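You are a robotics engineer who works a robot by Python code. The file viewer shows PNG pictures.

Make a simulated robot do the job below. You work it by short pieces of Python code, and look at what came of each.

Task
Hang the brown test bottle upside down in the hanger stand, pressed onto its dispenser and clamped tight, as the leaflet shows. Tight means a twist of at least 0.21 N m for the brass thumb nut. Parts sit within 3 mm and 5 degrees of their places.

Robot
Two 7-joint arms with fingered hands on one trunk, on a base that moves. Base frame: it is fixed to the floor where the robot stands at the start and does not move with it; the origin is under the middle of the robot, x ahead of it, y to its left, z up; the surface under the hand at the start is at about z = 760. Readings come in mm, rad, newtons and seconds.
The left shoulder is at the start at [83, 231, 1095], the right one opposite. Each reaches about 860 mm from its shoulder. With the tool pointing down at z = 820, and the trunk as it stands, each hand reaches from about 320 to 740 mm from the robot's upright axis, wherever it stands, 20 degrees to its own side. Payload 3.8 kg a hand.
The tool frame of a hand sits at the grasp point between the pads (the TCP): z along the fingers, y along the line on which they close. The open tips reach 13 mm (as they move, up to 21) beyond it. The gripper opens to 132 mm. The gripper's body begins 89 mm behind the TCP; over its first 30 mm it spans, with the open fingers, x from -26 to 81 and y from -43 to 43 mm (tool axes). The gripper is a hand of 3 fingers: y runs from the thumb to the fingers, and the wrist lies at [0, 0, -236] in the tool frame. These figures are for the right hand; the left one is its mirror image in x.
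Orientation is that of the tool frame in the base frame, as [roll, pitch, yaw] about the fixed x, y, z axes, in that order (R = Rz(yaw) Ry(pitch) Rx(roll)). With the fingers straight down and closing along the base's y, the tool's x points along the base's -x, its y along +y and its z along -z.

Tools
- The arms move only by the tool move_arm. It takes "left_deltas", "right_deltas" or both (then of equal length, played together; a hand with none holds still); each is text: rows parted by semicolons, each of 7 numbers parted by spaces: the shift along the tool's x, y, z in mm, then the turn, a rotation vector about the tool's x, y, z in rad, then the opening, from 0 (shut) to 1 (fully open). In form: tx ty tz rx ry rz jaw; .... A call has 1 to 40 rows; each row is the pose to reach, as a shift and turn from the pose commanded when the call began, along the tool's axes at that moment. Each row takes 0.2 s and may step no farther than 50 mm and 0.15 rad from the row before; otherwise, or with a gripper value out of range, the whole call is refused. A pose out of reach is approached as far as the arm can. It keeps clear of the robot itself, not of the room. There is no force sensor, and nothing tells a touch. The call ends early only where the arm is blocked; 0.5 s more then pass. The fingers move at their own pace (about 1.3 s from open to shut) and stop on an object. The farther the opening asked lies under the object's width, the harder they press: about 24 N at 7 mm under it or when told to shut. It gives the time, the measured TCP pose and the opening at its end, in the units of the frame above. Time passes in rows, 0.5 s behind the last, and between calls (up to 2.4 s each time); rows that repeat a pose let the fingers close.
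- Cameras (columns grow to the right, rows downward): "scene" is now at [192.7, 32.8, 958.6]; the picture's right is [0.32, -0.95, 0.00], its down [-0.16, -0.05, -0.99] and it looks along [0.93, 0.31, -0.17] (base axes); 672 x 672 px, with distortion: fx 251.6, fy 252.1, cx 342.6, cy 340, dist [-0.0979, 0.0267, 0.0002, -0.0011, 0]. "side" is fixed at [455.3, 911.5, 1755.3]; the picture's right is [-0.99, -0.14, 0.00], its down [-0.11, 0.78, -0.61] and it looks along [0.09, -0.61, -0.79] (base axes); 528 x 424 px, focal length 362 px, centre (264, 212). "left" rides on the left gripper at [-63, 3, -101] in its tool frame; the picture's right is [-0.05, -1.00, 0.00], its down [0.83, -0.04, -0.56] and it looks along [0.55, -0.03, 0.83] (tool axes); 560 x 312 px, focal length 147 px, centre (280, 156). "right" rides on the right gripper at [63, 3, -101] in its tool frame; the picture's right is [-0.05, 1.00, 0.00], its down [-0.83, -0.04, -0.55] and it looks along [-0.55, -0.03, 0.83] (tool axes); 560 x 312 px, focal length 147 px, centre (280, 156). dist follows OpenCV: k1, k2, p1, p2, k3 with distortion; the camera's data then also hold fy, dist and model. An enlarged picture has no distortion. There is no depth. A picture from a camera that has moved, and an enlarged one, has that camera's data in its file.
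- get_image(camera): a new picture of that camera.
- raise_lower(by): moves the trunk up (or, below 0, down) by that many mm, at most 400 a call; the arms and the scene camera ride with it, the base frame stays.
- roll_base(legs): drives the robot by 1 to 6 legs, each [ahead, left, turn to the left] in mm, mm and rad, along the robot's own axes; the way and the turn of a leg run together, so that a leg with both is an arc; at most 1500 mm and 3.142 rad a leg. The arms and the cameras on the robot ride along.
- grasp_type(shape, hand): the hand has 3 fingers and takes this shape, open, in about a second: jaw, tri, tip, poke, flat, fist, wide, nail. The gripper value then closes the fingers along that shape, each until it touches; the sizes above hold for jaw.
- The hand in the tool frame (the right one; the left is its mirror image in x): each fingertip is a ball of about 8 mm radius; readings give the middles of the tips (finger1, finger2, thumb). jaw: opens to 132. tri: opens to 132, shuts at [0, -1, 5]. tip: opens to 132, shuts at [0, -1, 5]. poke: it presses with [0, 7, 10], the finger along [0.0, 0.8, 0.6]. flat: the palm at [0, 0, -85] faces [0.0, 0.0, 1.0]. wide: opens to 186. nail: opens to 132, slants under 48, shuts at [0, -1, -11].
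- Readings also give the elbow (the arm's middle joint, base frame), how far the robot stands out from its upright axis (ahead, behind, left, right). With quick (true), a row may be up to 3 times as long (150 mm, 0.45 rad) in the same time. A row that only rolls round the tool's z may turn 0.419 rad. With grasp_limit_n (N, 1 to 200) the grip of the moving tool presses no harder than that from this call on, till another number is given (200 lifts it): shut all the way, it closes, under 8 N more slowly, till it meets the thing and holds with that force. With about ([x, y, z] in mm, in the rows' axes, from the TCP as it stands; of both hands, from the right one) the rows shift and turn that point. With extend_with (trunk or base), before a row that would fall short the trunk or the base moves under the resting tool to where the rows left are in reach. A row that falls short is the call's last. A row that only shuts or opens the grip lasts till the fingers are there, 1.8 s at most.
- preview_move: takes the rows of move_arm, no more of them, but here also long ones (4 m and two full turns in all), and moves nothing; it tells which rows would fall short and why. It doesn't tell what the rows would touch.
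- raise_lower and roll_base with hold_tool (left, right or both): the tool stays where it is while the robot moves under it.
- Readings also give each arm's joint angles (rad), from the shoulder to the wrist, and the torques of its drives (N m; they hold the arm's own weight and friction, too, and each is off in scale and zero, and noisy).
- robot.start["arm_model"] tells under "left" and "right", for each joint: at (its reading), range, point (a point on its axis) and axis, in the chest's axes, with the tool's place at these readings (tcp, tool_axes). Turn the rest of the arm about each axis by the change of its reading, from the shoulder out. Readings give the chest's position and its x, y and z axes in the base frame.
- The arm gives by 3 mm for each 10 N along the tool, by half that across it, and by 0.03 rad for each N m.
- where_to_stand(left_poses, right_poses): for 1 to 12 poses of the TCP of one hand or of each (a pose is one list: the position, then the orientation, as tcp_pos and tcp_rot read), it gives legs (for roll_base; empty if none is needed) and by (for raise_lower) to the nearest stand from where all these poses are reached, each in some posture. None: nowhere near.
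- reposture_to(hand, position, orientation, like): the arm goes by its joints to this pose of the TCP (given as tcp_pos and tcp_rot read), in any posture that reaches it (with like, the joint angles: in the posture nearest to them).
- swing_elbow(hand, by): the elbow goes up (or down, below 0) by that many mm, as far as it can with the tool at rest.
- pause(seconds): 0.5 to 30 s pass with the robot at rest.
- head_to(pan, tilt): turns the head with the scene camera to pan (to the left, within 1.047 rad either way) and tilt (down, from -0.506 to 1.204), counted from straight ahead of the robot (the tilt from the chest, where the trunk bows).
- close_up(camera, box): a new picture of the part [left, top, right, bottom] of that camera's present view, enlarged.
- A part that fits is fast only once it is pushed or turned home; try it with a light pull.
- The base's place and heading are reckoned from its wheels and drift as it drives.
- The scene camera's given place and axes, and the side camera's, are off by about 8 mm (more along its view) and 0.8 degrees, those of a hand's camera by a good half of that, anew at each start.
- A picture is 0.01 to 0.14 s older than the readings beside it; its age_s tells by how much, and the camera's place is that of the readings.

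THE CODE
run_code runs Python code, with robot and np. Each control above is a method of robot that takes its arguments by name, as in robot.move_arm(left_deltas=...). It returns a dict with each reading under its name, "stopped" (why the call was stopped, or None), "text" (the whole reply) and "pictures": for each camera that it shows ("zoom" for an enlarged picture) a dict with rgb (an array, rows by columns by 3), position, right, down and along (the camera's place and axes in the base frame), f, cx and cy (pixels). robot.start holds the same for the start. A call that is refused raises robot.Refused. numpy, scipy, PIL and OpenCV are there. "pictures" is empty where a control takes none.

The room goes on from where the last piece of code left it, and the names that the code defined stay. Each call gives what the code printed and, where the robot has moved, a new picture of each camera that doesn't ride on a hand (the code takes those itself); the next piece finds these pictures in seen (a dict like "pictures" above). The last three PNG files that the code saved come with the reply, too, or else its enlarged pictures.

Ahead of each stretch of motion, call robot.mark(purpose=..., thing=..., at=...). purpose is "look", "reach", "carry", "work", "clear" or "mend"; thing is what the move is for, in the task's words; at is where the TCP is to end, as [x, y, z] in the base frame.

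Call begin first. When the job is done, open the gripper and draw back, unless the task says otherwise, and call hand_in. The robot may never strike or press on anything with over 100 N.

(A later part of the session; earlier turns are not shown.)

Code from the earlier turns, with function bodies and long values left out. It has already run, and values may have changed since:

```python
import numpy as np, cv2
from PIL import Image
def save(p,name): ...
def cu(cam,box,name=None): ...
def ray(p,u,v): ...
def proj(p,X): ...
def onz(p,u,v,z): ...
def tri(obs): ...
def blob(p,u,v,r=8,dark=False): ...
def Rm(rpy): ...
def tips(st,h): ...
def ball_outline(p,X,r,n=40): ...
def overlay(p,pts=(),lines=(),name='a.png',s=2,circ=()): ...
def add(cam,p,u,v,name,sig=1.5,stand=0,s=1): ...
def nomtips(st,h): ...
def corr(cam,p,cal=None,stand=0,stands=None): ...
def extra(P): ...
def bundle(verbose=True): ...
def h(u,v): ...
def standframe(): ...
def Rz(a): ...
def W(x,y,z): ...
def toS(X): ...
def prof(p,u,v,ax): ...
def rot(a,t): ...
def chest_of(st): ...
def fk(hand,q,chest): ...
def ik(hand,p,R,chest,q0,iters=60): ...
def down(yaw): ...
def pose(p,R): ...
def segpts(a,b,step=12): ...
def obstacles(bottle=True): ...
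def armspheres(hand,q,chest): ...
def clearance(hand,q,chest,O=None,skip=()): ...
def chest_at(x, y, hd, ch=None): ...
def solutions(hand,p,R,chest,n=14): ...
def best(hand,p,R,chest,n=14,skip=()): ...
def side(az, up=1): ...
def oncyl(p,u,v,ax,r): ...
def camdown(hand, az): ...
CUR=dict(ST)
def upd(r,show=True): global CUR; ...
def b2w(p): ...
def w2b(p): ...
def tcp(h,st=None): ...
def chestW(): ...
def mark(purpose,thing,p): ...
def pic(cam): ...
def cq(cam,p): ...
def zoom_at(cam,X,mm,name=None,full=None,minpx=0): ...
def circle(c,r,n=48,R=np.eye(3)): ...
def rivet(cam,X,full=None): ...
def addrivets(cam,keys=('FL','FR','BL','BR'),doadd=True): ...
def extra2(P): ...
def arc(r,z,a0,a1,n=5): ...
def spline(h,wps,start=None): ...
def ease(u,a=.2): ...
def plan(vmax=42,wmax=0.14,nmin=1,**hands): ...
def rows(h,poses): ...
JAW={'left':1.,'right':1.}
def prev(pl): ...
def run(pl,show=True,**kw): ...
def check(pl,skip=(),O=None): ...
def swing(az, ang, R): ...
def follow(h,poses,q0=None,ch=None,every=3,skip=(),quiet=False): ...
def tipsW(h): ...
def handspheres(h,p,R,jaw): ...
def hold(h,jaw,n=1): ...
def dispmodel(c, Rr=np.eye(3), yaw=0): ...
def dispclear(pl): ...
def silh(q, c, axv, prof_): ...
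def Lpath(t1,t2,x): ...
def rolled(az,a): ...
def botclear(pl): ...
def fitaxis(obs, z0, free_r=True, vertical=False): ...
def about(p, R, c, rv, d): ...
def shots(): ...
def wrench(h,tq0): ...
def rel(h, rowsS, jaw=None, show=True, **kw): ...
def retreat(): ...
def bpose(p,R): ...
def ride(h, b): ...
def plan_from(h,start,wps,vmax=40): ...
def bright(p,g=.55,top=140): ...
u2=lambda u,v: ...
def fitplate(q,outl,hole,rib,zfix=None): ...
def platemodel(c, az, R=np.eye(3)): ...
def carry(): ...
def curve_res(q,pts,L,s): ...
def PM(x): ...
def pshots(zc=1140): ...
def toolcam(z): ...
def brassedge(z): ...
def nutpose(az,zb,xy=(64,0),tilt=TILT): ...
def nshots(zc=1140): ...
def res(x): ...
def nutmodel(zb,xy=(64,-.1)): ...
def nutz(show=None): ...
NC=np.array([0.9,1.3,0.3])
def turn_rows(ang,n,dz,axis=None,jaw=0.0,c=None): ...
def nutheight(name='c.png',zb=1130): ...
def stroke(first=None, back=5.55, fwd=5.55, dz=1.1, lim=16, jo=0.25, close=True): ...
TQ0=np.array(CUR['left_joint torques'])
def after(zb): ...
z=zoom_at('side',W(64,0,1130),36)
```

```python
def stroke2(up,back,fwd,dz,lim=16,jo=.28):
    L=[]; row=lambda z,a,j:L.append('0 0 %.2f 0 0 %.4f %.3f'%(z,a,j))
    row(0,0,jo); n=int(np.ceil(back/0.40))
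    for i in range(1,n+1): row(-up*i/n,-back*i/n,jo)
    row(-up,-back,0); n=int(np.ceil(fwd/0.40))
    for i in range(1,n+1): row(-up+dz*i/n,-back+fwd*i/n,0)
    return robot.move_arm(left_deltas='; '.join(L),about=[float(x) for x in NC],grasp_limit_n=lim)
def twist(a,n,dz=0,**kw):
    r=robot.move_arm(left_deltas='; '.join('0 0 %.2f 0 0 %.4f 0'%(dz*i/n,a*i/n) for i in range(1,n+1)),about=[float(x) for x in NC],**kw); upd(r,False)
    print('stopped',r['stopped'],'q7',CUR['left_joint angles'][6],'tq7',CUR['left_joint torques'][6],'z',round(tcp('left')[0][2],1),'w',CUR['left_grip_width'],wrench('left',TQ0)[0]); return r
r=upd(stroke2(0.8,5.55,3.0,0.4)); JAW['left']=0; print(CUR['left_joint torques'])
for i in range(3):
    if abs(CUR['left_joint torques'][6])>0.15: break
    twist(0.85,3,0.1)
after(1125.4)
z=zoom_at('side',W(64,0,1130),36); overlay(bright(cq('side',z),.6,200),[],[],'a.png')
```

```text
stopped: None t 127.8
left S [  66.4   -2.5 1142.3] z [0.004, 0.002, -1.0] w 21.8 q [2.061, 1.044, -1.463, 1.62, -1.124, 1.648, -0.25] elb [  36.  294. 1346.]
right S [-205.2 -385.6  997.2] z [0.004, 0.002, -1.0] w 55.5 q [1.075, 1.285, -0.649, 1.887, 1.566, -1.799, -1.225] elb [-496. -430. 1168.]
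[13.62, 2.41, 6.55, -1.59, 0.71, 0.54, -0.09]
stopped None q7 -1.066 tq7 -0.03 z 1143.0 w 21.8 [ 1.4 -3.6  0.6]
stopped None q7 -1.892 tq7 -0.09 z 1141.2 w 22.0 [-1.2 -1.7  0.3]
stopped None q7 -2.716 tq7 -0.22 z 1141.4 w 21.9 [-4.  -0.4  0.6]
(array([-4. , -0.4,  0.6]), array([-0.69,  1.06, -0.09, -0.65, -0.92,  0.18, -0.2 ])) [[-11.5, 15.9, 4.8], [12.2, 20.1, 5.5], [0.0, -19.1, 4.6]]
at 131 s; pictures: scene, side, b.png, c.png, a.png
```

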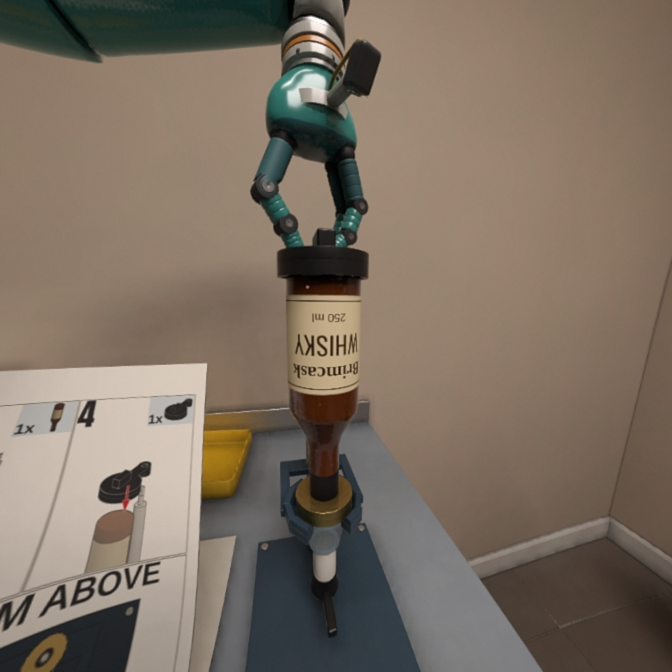

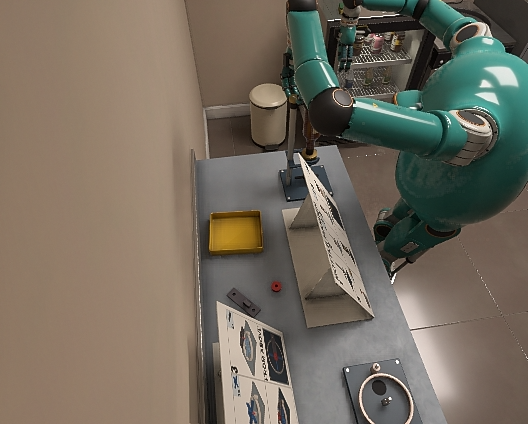

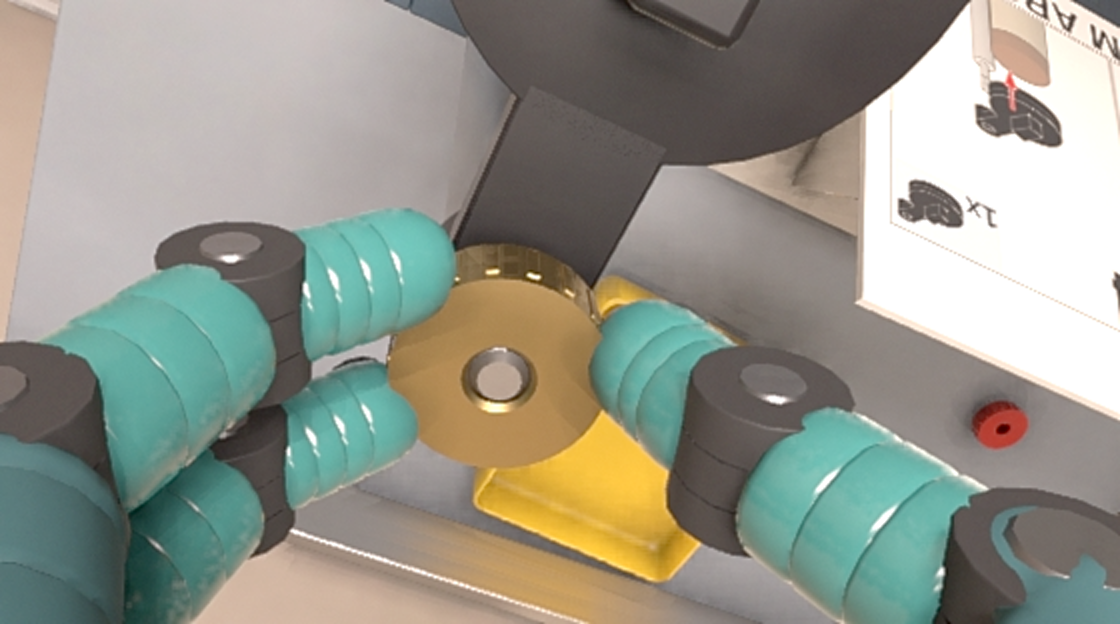

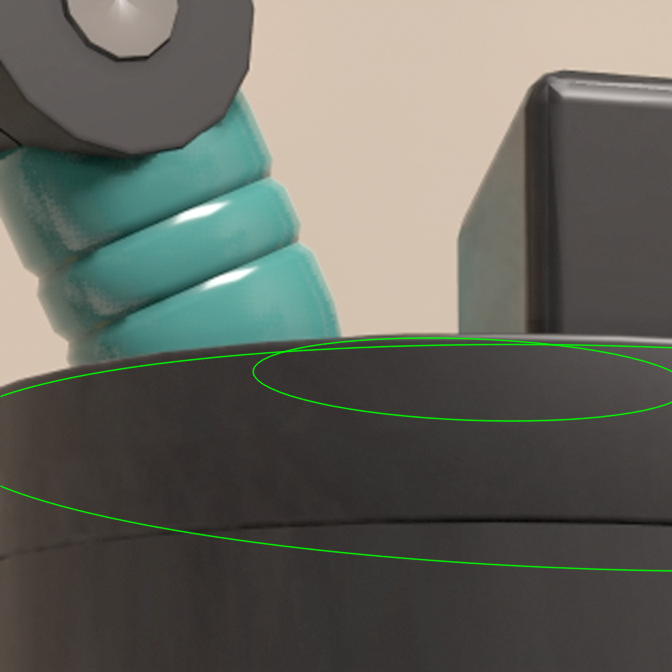

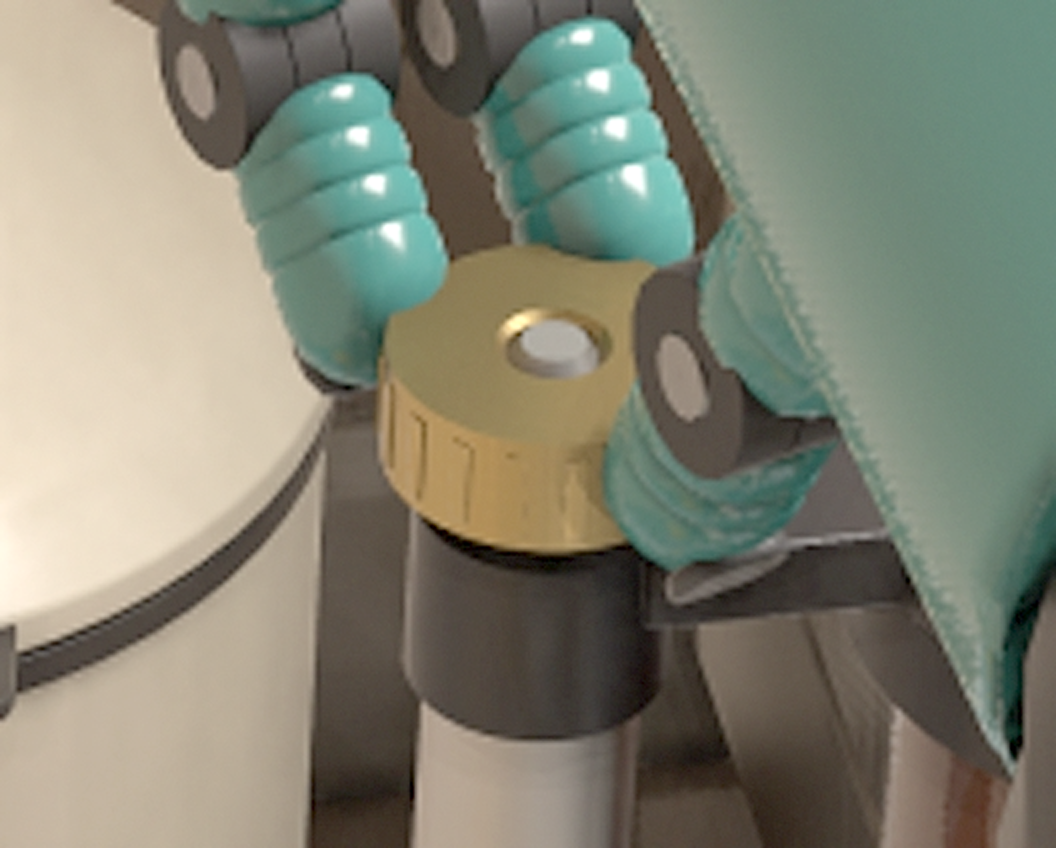

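```python
def edges_row(z,v,u0,u1):
    g=cv2.GaussianBlur(z['rgb'].astype(np.float32),(0,0),.8)[v-2:v+3].mean(0).mean(1); d=np.abs(np.gradient(g)); i=u0+int(np.argmax(d[u0:u1])); w=d[i-2:i+3]; return float((np.arange(i-2,i+3)*w).sum()/w.sum())
def lateral(zc,r,x=0):
    z=zoom_at('scene',W(x,0,zc),45); q=cq('scene',z); L=silh(q,W(x,0,zc),[0,0,1],[(0,r)]); out=[]
    for P in L:
        u,v=proj(q,P)[0]; e=edges_row(z,int(round(v)),int(u-32),int(u+32)); out.append(prof(q,e,round(v),W(x,0,0))[0])
    return round(float(np.mean(out)),2),round(abs(out[0]-out[1])/2,1)
def status():
    print('cup',lateral(1116,35),'bottle top',lateral(1100,28.7),'bottle low',lateral(1012,28.7),'neck',lateral(955,13.5))
status()
z=zoom_at('scene',W(0,0,1015),140); q=cq('scene',z); overlay(q,[],silh(q,W(0,0,1117.6),[0,0,-1],[(0,28.7),(112,28.7),(150,13.5),(200,13.5)])+[circle(W(0,0,z_),35,96) for z_ in(1107.6,1125.4)],'a.png',s=1.5)
z=zoom_at('scene',W(0,0,905),45,'b.png')
z=zoom_at('side',W(30,0,1100),70); q=cq('side',z); overlay(bright(q,.7,200),[],[circle(W(0,0,z_),35,96) for z_ in(1107.6,1125.4)]+[circle(W(64,0,1107.6),12)],'c.png')
```

```text
cup (-0.05, 34.8) bottle top (-0.6, 28.6) bottle low (-0.8, 28.4) neck (0.65, 14.7)
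at 131 s; pictures: a.png, b.png, c.png
```

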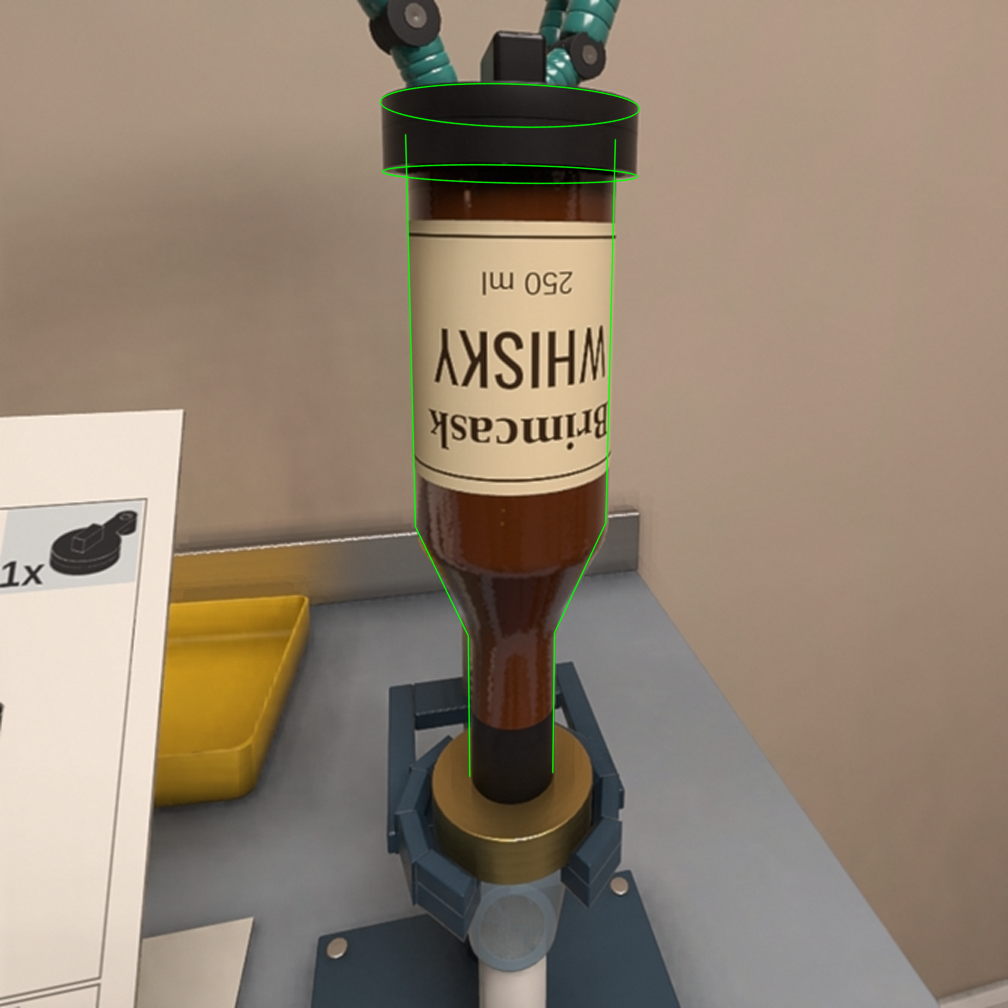

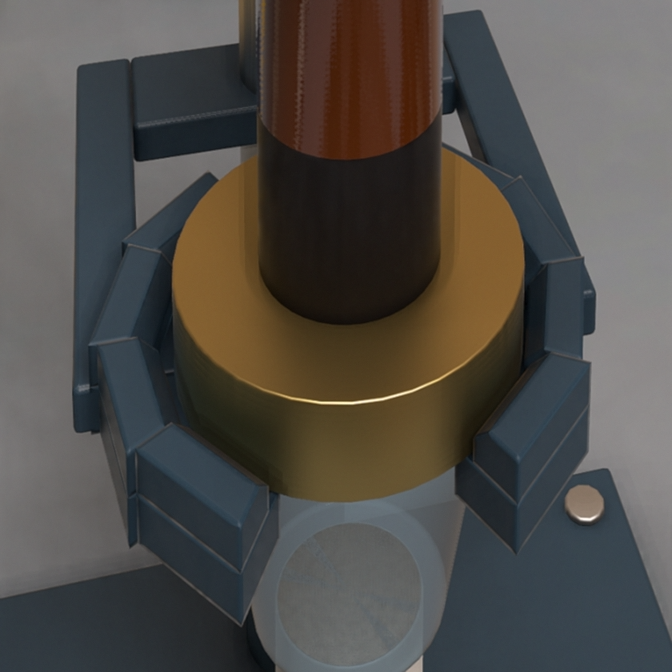

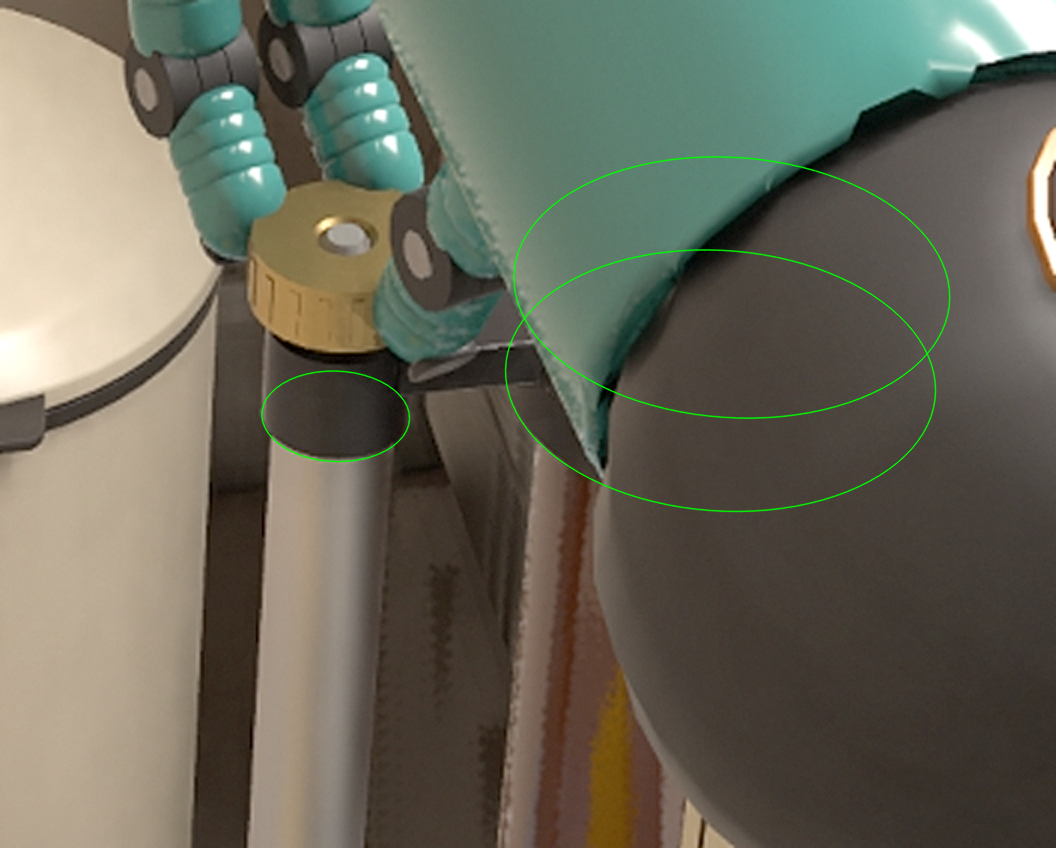

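```python
def knurl(name):
    z=zoom_at('side',W(64,0,1135),24); overlay(bright(cq('side',z),.6,200),[],[],name); return z
k0=knurl('a.png'); l0=cu('left',[245,115,325,160])
r=robot.move_arm(left_deltas='0 0 0 0 0 0 0; 0 0 0 0 0 0.1 0; 0 0 0 0 0 0.2 0',about=[float(x) for x in NC],grasp_limit_n=24); upd(r,False)
print(r['stopped'],CUR['left_joint angles'],CUR['left_joint torques'],CUR['left_grip_width'],CUR['left_fingertips'])
k1=knurl('b.png'); l1=cu('left',[245,115,325,160]); Image.fromarray(cv2.resize(np.vstack([l0['rgb'],l1['rgb']]),None,fx=1.5,fy=1.5,interpolation=cv2.INTER_CUBIC)).save('c.png'); status()
```

```text
None [1.871, 1.014, -1.169, 1.637, -1.244, 1.805, -2.92] [14.06, 5.9, 5.89, -2.18, -1.02, 0.43, -0.27] 21.4 [[-12.2, 15.4, 5.4], [12.2, 20.1, 5.5], [0.5, -18.5, 4.1]]
cup (0.0, 34.8) bottle top (-0.55, 28.6) bottle low (-0.85, 28.4) neck (0.6, 14.7)
at 132 s; pictures: scene, side, a.png, b.png, c.png
```

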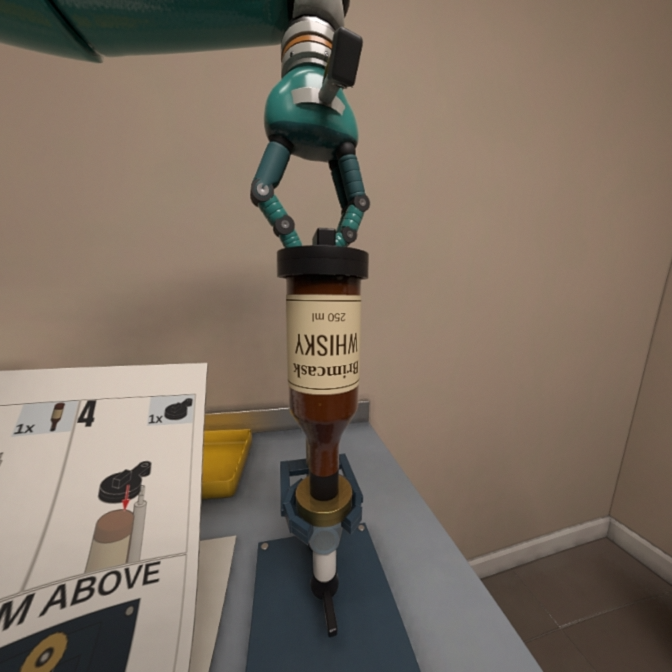

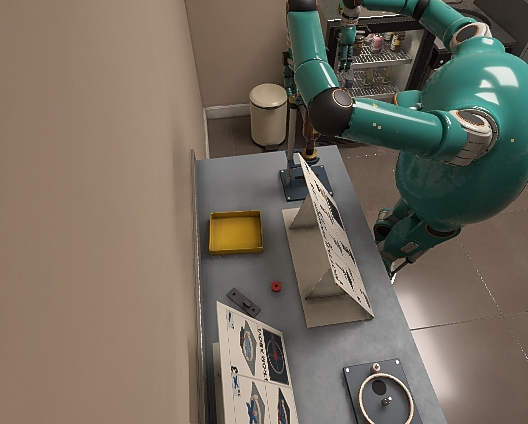

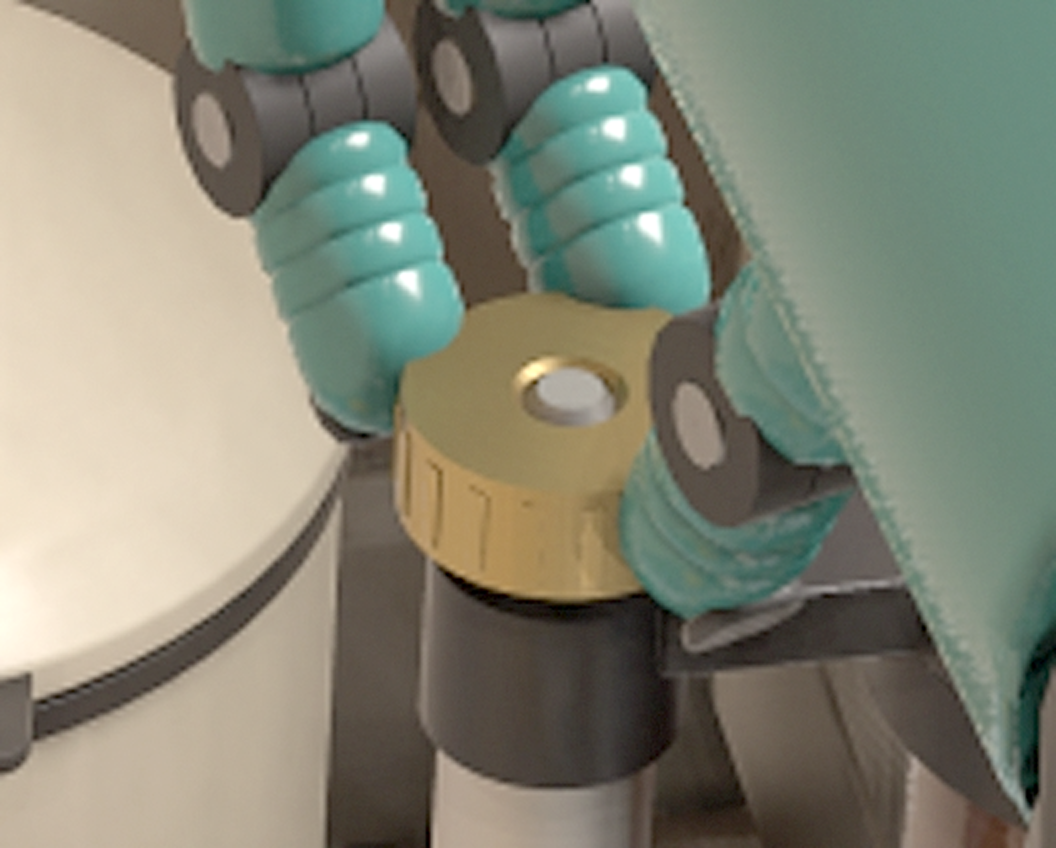

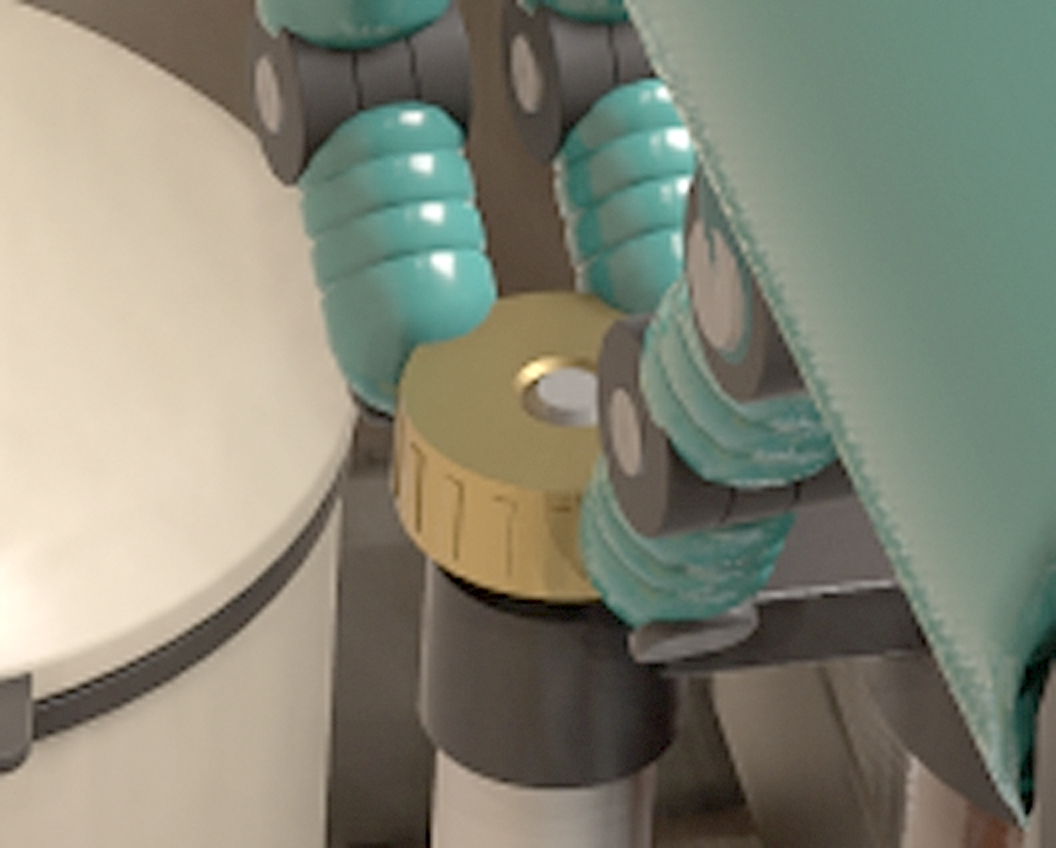

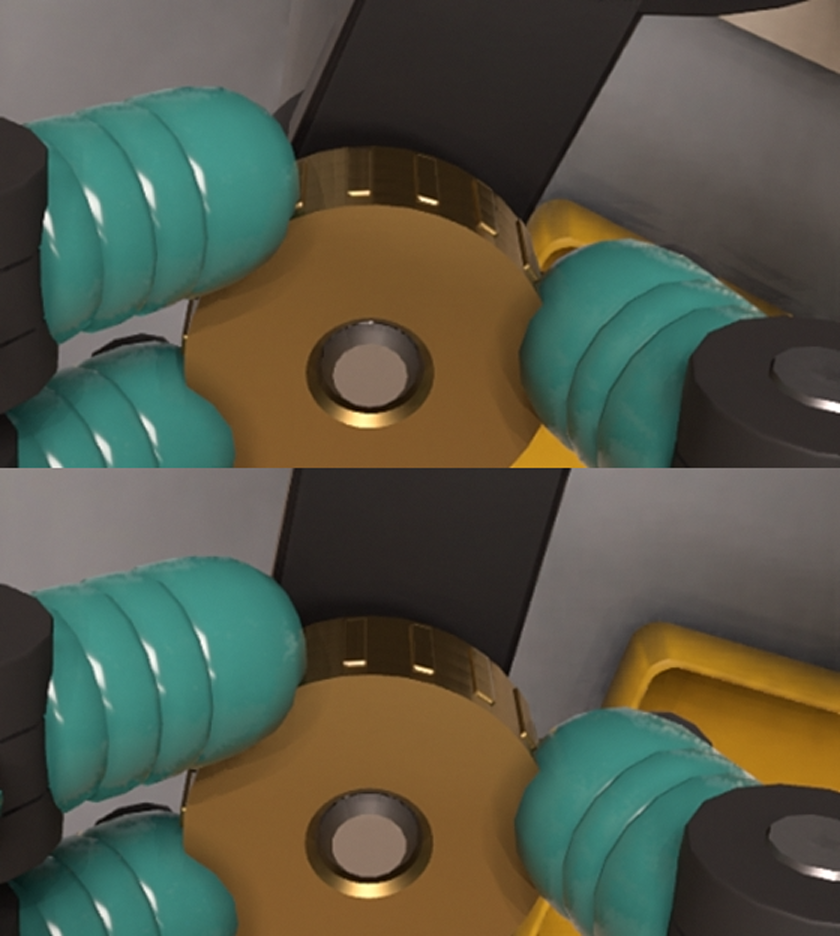

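```python
import inspect
print({k:v for k,v in CUR.items() if k not in('pictures','text')})
print(NC)
status()
```

```text
{'stopped': None, 't': 131.6, 'left_tcp_pos': [502.3, 25.2, 1142.0], 'left_tcp_rot': [-3.138, -0.001, 0.448], 'left_grip_width': 21.4, 'left_shape': 'jaw', 'left_fingertips': [[-12.2, 15.4, 5.4], [12.2, 20.1, 5.5], [0.5, -18.5, 4.1]], 'left_joint angles': [1.871, 1.014, -1.169, 1.637, -1.244, 1.805, -2.92], 'left_joint torques': [14.06, 5.9, 5.89, -2.18, -1.02, 0.43, -0.27], 'left_elbow': [411.1, 298.1, 1299.1], 'right_tcp_pos': [360.9, -420.4, 996.9], 'right_tcp_rot': [3.139, 0.004, -2.934], 'right_grip_width': 55.5, 'right_shape': 'jaw', 'right_fingertips': [[12.3, 36.2, 5.5], [-11.9, 36.2, 5.1], [-0.6, -36.7, 4.3]], 'right_joint angles': [1.077, 1.286, -0.649, 1.888, 1.566, -1.799, -1.223], 'right_joint torques': [9.81, 8.15, 5.41, 0.71, 0.16, -0.16, 0.04], 'right_elbow': [97.7, -548.2, 1164.9], 'trunk travel left (down, up)': [-476.0, 6.0], 'robot x, y, heading': [27.0, -2.5, -0.255], 'stands out': [507.0, 280.0, 457.0, 582.0], 'chest position': [14.2, -0.2, 1178.6], 'chest axes': [[0.9564, -0.2508, -0.1498], [0.2537, 0.9673, 0.0004], [0.1448, -0.0384, 0.9887]], 'head pan, tilt': [0.323, 0.171], 'arm_model': {'left': {'at': [2.75151, 1.50796, -1.26362, 2.00294, -0.66741, 2.00992, -0.23649], 'range': [[-1.15192, 2.96706], [-0.40143, 2.56563], [-2.56563, 2.56563], [0.03491, 2.51327], [-2.86234, 2.86234], [-2.00713, 2.00713], [-3.00197, 3.00197]], 'point': [[20.0, 173.9, 0.0], [27.8, 231.3, 37.5], [40.8, 308.3, 94.6], [73.0, 470.2, 251.3], [77.1, 400.4, 322.4], [76.5, 222.6, 418.9], [101.3, 222.5, 369.8]], 'axis': [[0.0, -0.9553, -0.2955], [-0.9249, -0.1124, 0.3632], [-0.1349, -0.7962, -0.5899], [0.9891, -0.0727, -0.1282], [0.0028, 0.879, -0.4769],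 [0.8681, 0.2346, 0.4375], [-0.4505, 0.002, 0.8928]], 'slides': [False, False, False, False, False, False, False], 'tcp': [183.0, 222.1, 207.9], 'tool_axes': [[-0.8928, -0.0003, -0.4505], [0.0006, 1.0, -0.002], [0.4505, -0.002, -0.8928]], 'A': array([[ 0.  , -0.96, -0.3 ],
       [-0.92, -0.11,  0.36],
       [-0.13, -0.8 , -0.59],
       [ 0.99, -0.07, -0.13],
       [ 0.  ,  0.88, -0.48],
       [ 0.87,  0.23,  0.44],
       [-0.45,  0.  ,  0.89]]), 'P': array([[ 20. , 173.9,   0. ],
       [ 27.8, 231.3,  37.5],
       [ 40.8, 308.3,  94.6],
       [ 73. , 470.2, 251.3],
       [ 77.1, 400.4, 322.4],
       [ 76.5, 222.6, 418.9],
       [101.3, 222.5, 369.8]])}, 'right': {'at': [1.92597, 0.71262, -0.78069, 2.05129, 1.80275, -2.00992, 0.23632], 'range': [[-1.15192, 2.96706], [-0.40143, 2.56563], [-2.56563, 2.56563], [0.03491, 2.51327], [-2.86234, 2.86234], [-2.00713, 2.00713], [-3.00197, 3.00197]], 'point': [[20.0, -173.9, 0.0], [39.1, -234.8, 26.3], [122.2, -262.7, 67.2], [316.6, -303.1, 178.6], [303.0, -215.3, 224.0], [225.8, -37.2, 281.3], [250.7, -37.2, 232.2]], 'axis': [[0.0, -0.9553, 0.2955], [0.3478, -0.2771, -0.8957], [0.8589, -0.289, 0.4229], [-0.5119, -0.4561, 0.728], [-0.3815, 0.88, 0.283], [0.8668, 0.2342, 0.4403], [0.453, -0.0001, -0.8915]], 'slides': [False, False, False, False, False, False, False], 'tcp': [332.8, -37.3, 70.5], 'tool_axes': [[-0.8915, 0.0, -0.453], [0.0, 1.0, -0.0001], [0.453, -0.0001, -0.8915]], 'A': array([[ 0.  , -0.96,  0.3 ],
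       [ 0.35, -0.28, -0.9 ],
       [ 0.86, -0.29,  0.42],
       [-0.51, -0.46,  0.73],
       [-0.38,  0.88,  0.28],
       [ 0.87,  0.23,  0.44],
       [ 0.45, -0.  , -0.89]]), 'P': array([[  20. , -173.9,    0. ],
       [  39.1, -234.8,   26.3],
       [ 122.2, -262.7,   67.2],
       [ 316.6, -303.1,  178.6],
       [ 303. , -215.3,  224. ],
       [ 225.8,  -37.2,  281.3],
       [ 250.7,  -37.2,  232.2]])}}, "left joints allow a turn about the tool's z of": [0.0, -6.283], "right joints allow a turn about the tool's z of": [4.014, -1.745]}
[0.9 1.3 0.3]
cup (0.0, 34.8) bottle top (-0.55, 28.6) bottle low (-0.85, 28.4) neck (0.6, 14.7)
at 132 s; pictures: 469_zoom.png, 471_zoom.png, 473_zoom.png
```

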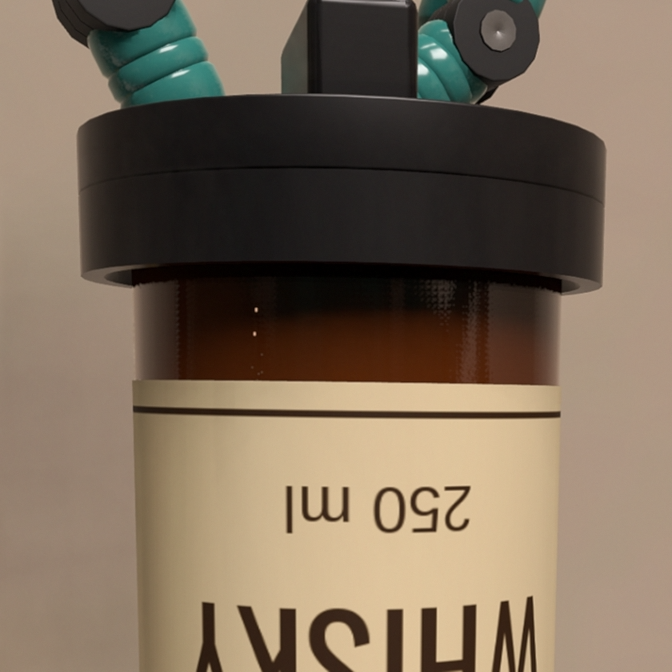

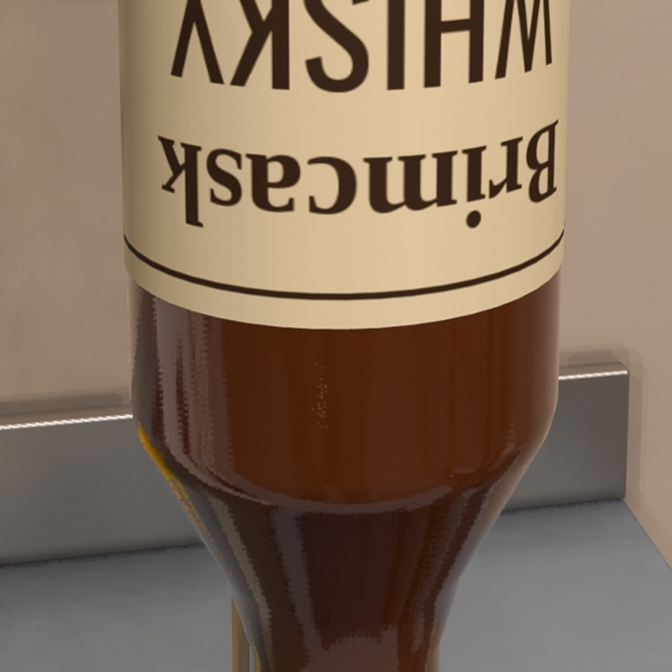

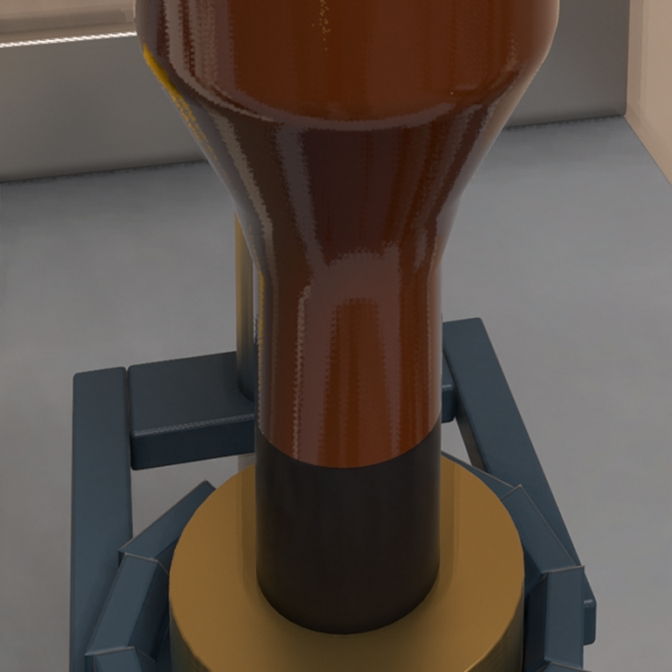

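```python
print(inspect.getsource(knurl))
knurl('k_before')
mark('work','brass thumb nut',tcp('left')[0])
upd(stroke2(0,1.2,0.3,0,lim=24))
print(CUR['left_joint angles'],CUR['left_joint torques'],CUR['left_fingertips'])
knurl('k_after')
```

```text
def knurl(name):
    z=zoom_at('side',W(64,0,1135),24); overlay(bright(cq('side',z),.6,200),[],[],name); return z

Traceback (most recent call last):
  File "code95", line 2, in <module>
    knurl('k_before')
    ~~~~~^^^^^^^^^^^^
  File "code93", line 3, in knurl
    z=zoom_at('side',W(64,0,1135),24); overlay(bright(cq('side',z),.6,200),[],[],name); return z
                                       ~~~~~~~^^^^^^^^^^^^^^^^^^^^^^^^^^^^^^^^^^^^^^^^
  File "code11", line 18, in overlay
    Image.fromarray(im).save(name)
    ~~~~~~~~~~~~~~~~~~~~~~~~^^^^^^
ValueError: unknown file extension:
at 132 s; pictures: 475_zoom.png
```

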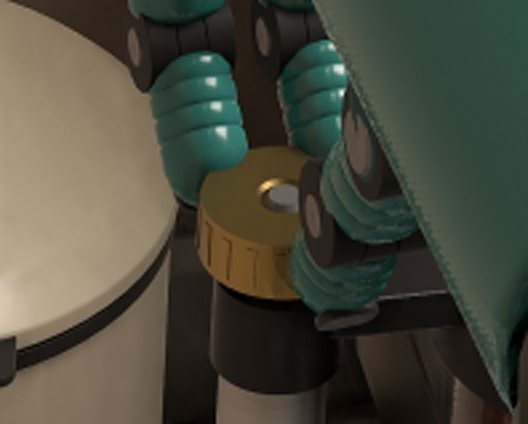

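```python
knurl('k_before.png')
mark('work','brass thumb nut',tcp('left')[0])
upd(stroke2(0,1.2,0.3,0,lim=24))
print(CUR['left_joint angles'],CUR['left_joint torques'],CUR['left_fingertips'])
knurl('k_after.png')
```

```text
stopped: None t 134.9
left S [  63.2   -0.5 1142.4] z [0.003, 0.008, -1.0] w 21.5 q [1.916, 1.023, -1.244, 1.632, -1.216, 1.765, -2.037] elb [  50.  290. 1312.]
right S [-204.9 -384.7  997.3] z [0.004, 0.002, -1.0] w 55.5 q [1.075, 1.285, -0.651, 1.887, 1.566, -1.799, -1.225] elb [-494. -428. 1167.]
[1.916, 1.023, -1.244, 1.632, -1.216, 1.765, -2.037] [14.73, 3.51, 7.13, -1.35, 0.15, -0.35, -0.1] [[-11.3, 18.4, 5.7], [12.1, 17.8, 5.2], [-0.4, -17.9, 2.9]]
at 135 s; pictures: scene, side, k_before.png, k_after.png
```

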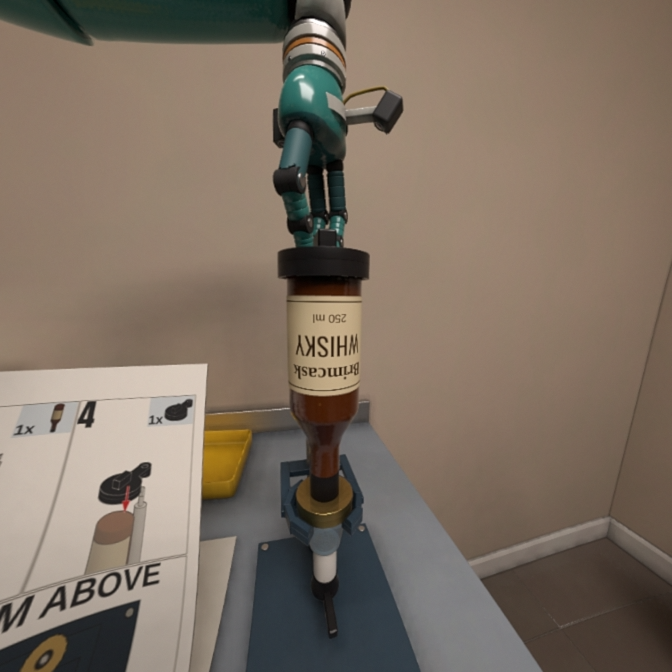

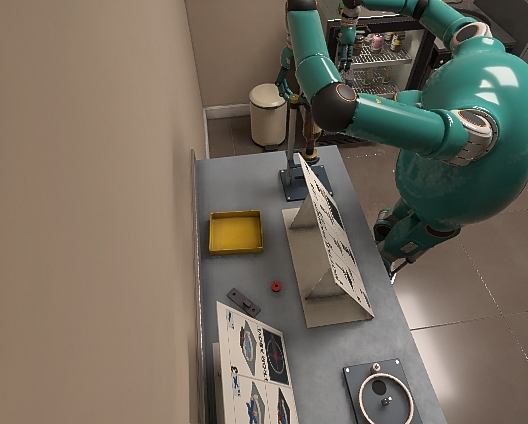

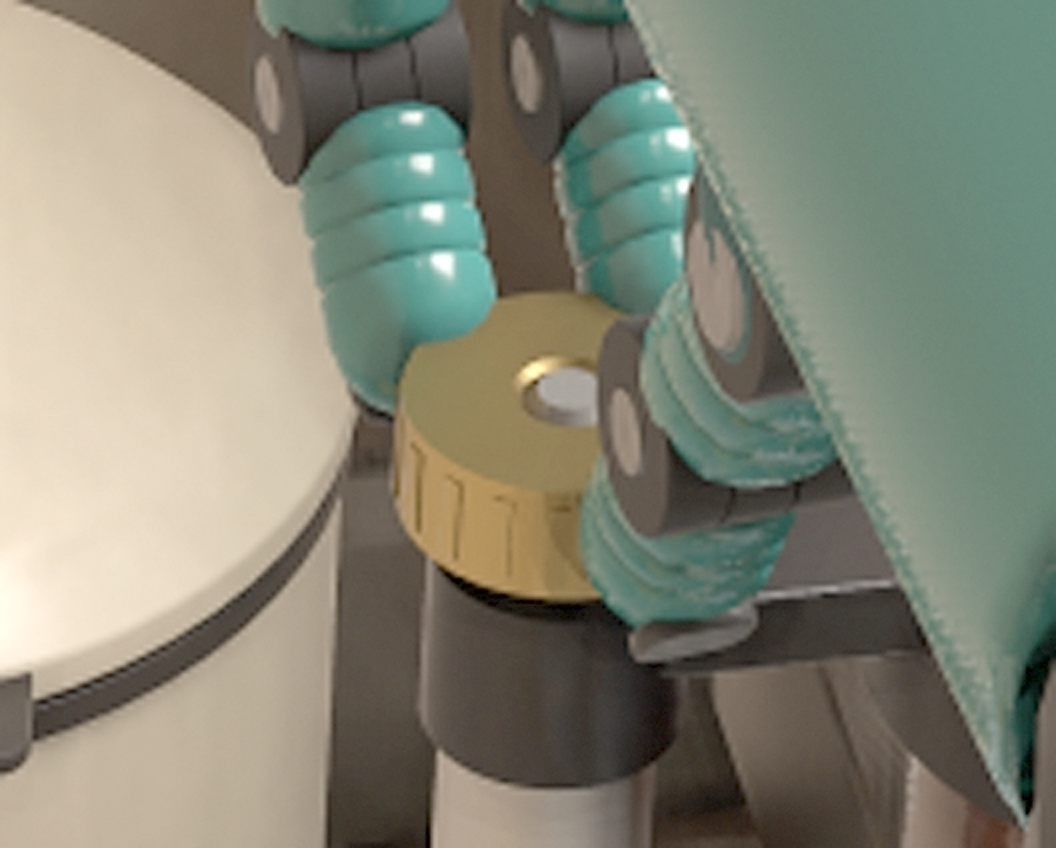

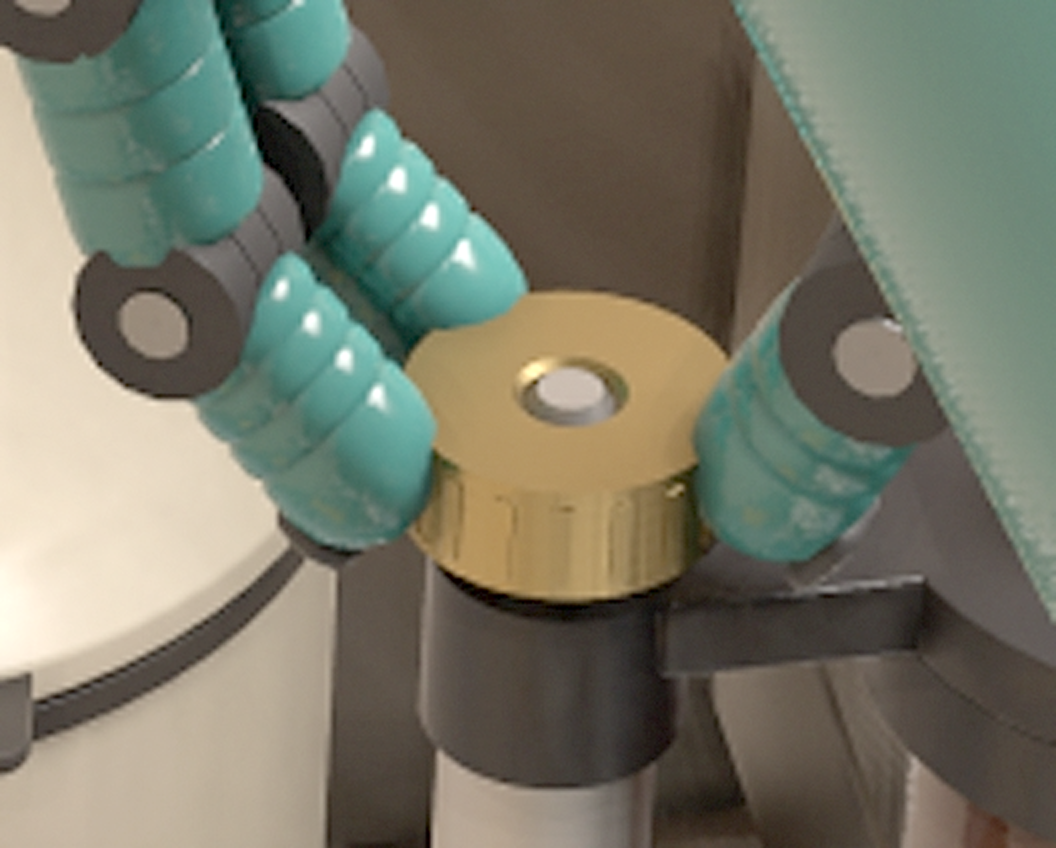

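```python
twist(0.15,1)
print(CUR['left_joint torques'],CUR['left_fingertips'])
knurl('k2.png')
```

```text
stopped None q7 -2.182 tq7 -0.31 z 1141.1 w 20.9 [1.1 3.  1.1]
[14.35, 2.14, 7.45, -1.43, 0.39, -0.6, -0.31] [[-11.3, 18.4, 5.7], [11.7, 17.0, 5.0], [-0.6, -18.4, 3.8]]
at 135 s; pictures: scene, side, k2.png
```

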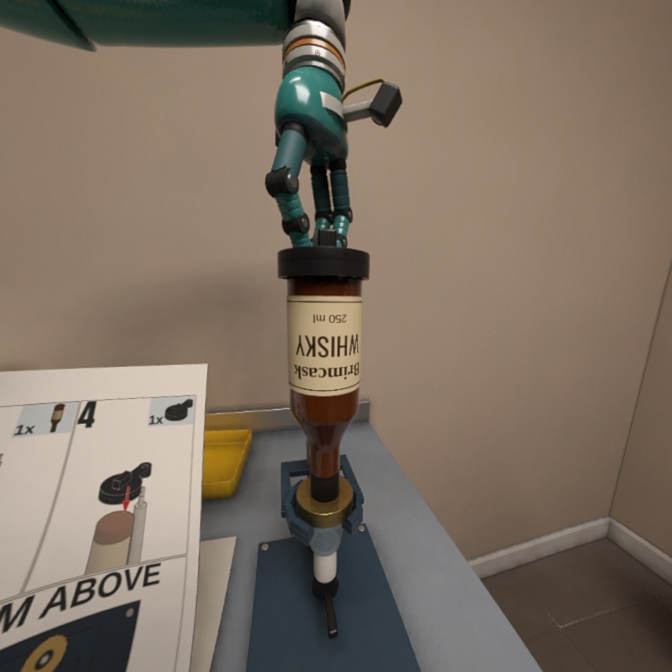

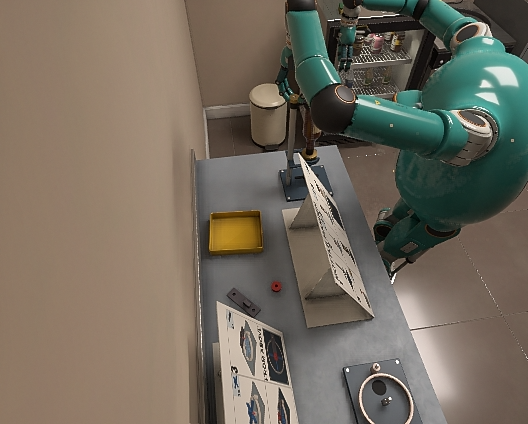

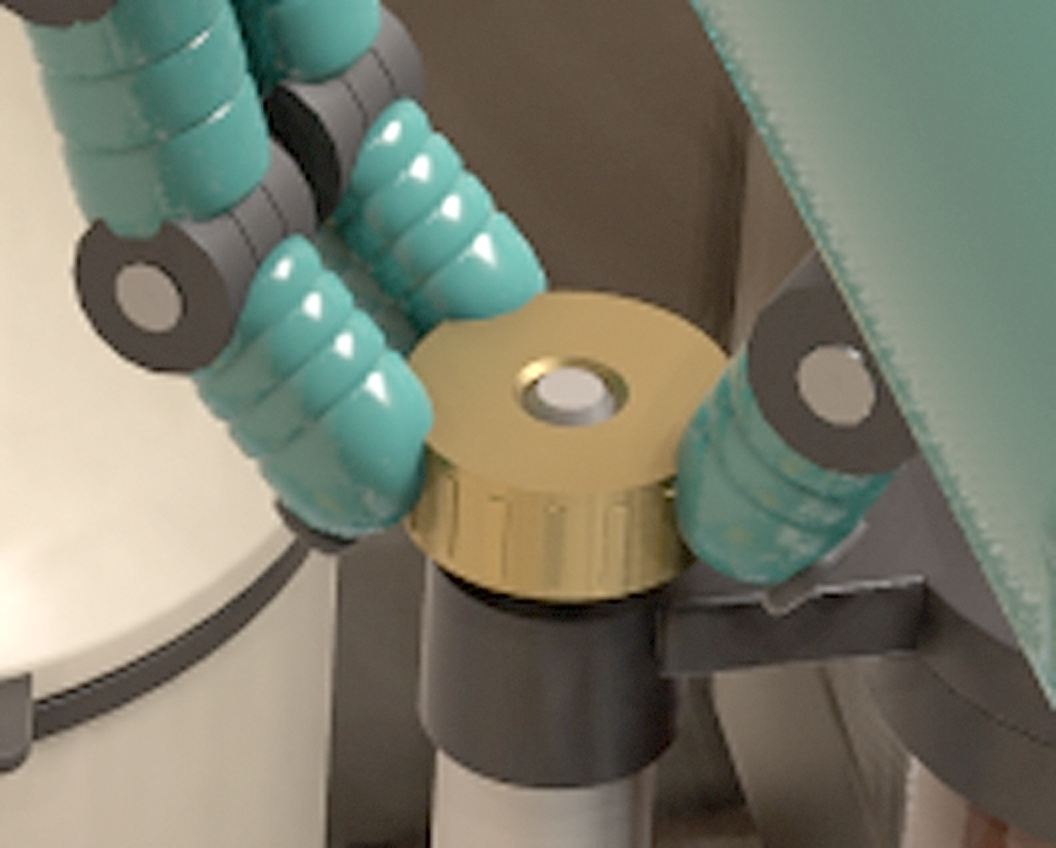

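```python
twist(0.2,2)
print(CUR['left_joint torques'],CUR['left_fingertips'])
knurl('k3.png')
```

```text
stopped None q7 -2.368 tq7 -0.38 z 1141.4 w 21.1 [2.7 2.8 1. ]
[14.54, 2.09, 7.52, -0.72, 0.74, -0.58, -0.38] [[-12.2, 18.7, 5.8], [11.7, 17.0, 5.0], [-0.6, -18.4, 3.8]]
at 136 s; pictures: scene, side, k3.png
```

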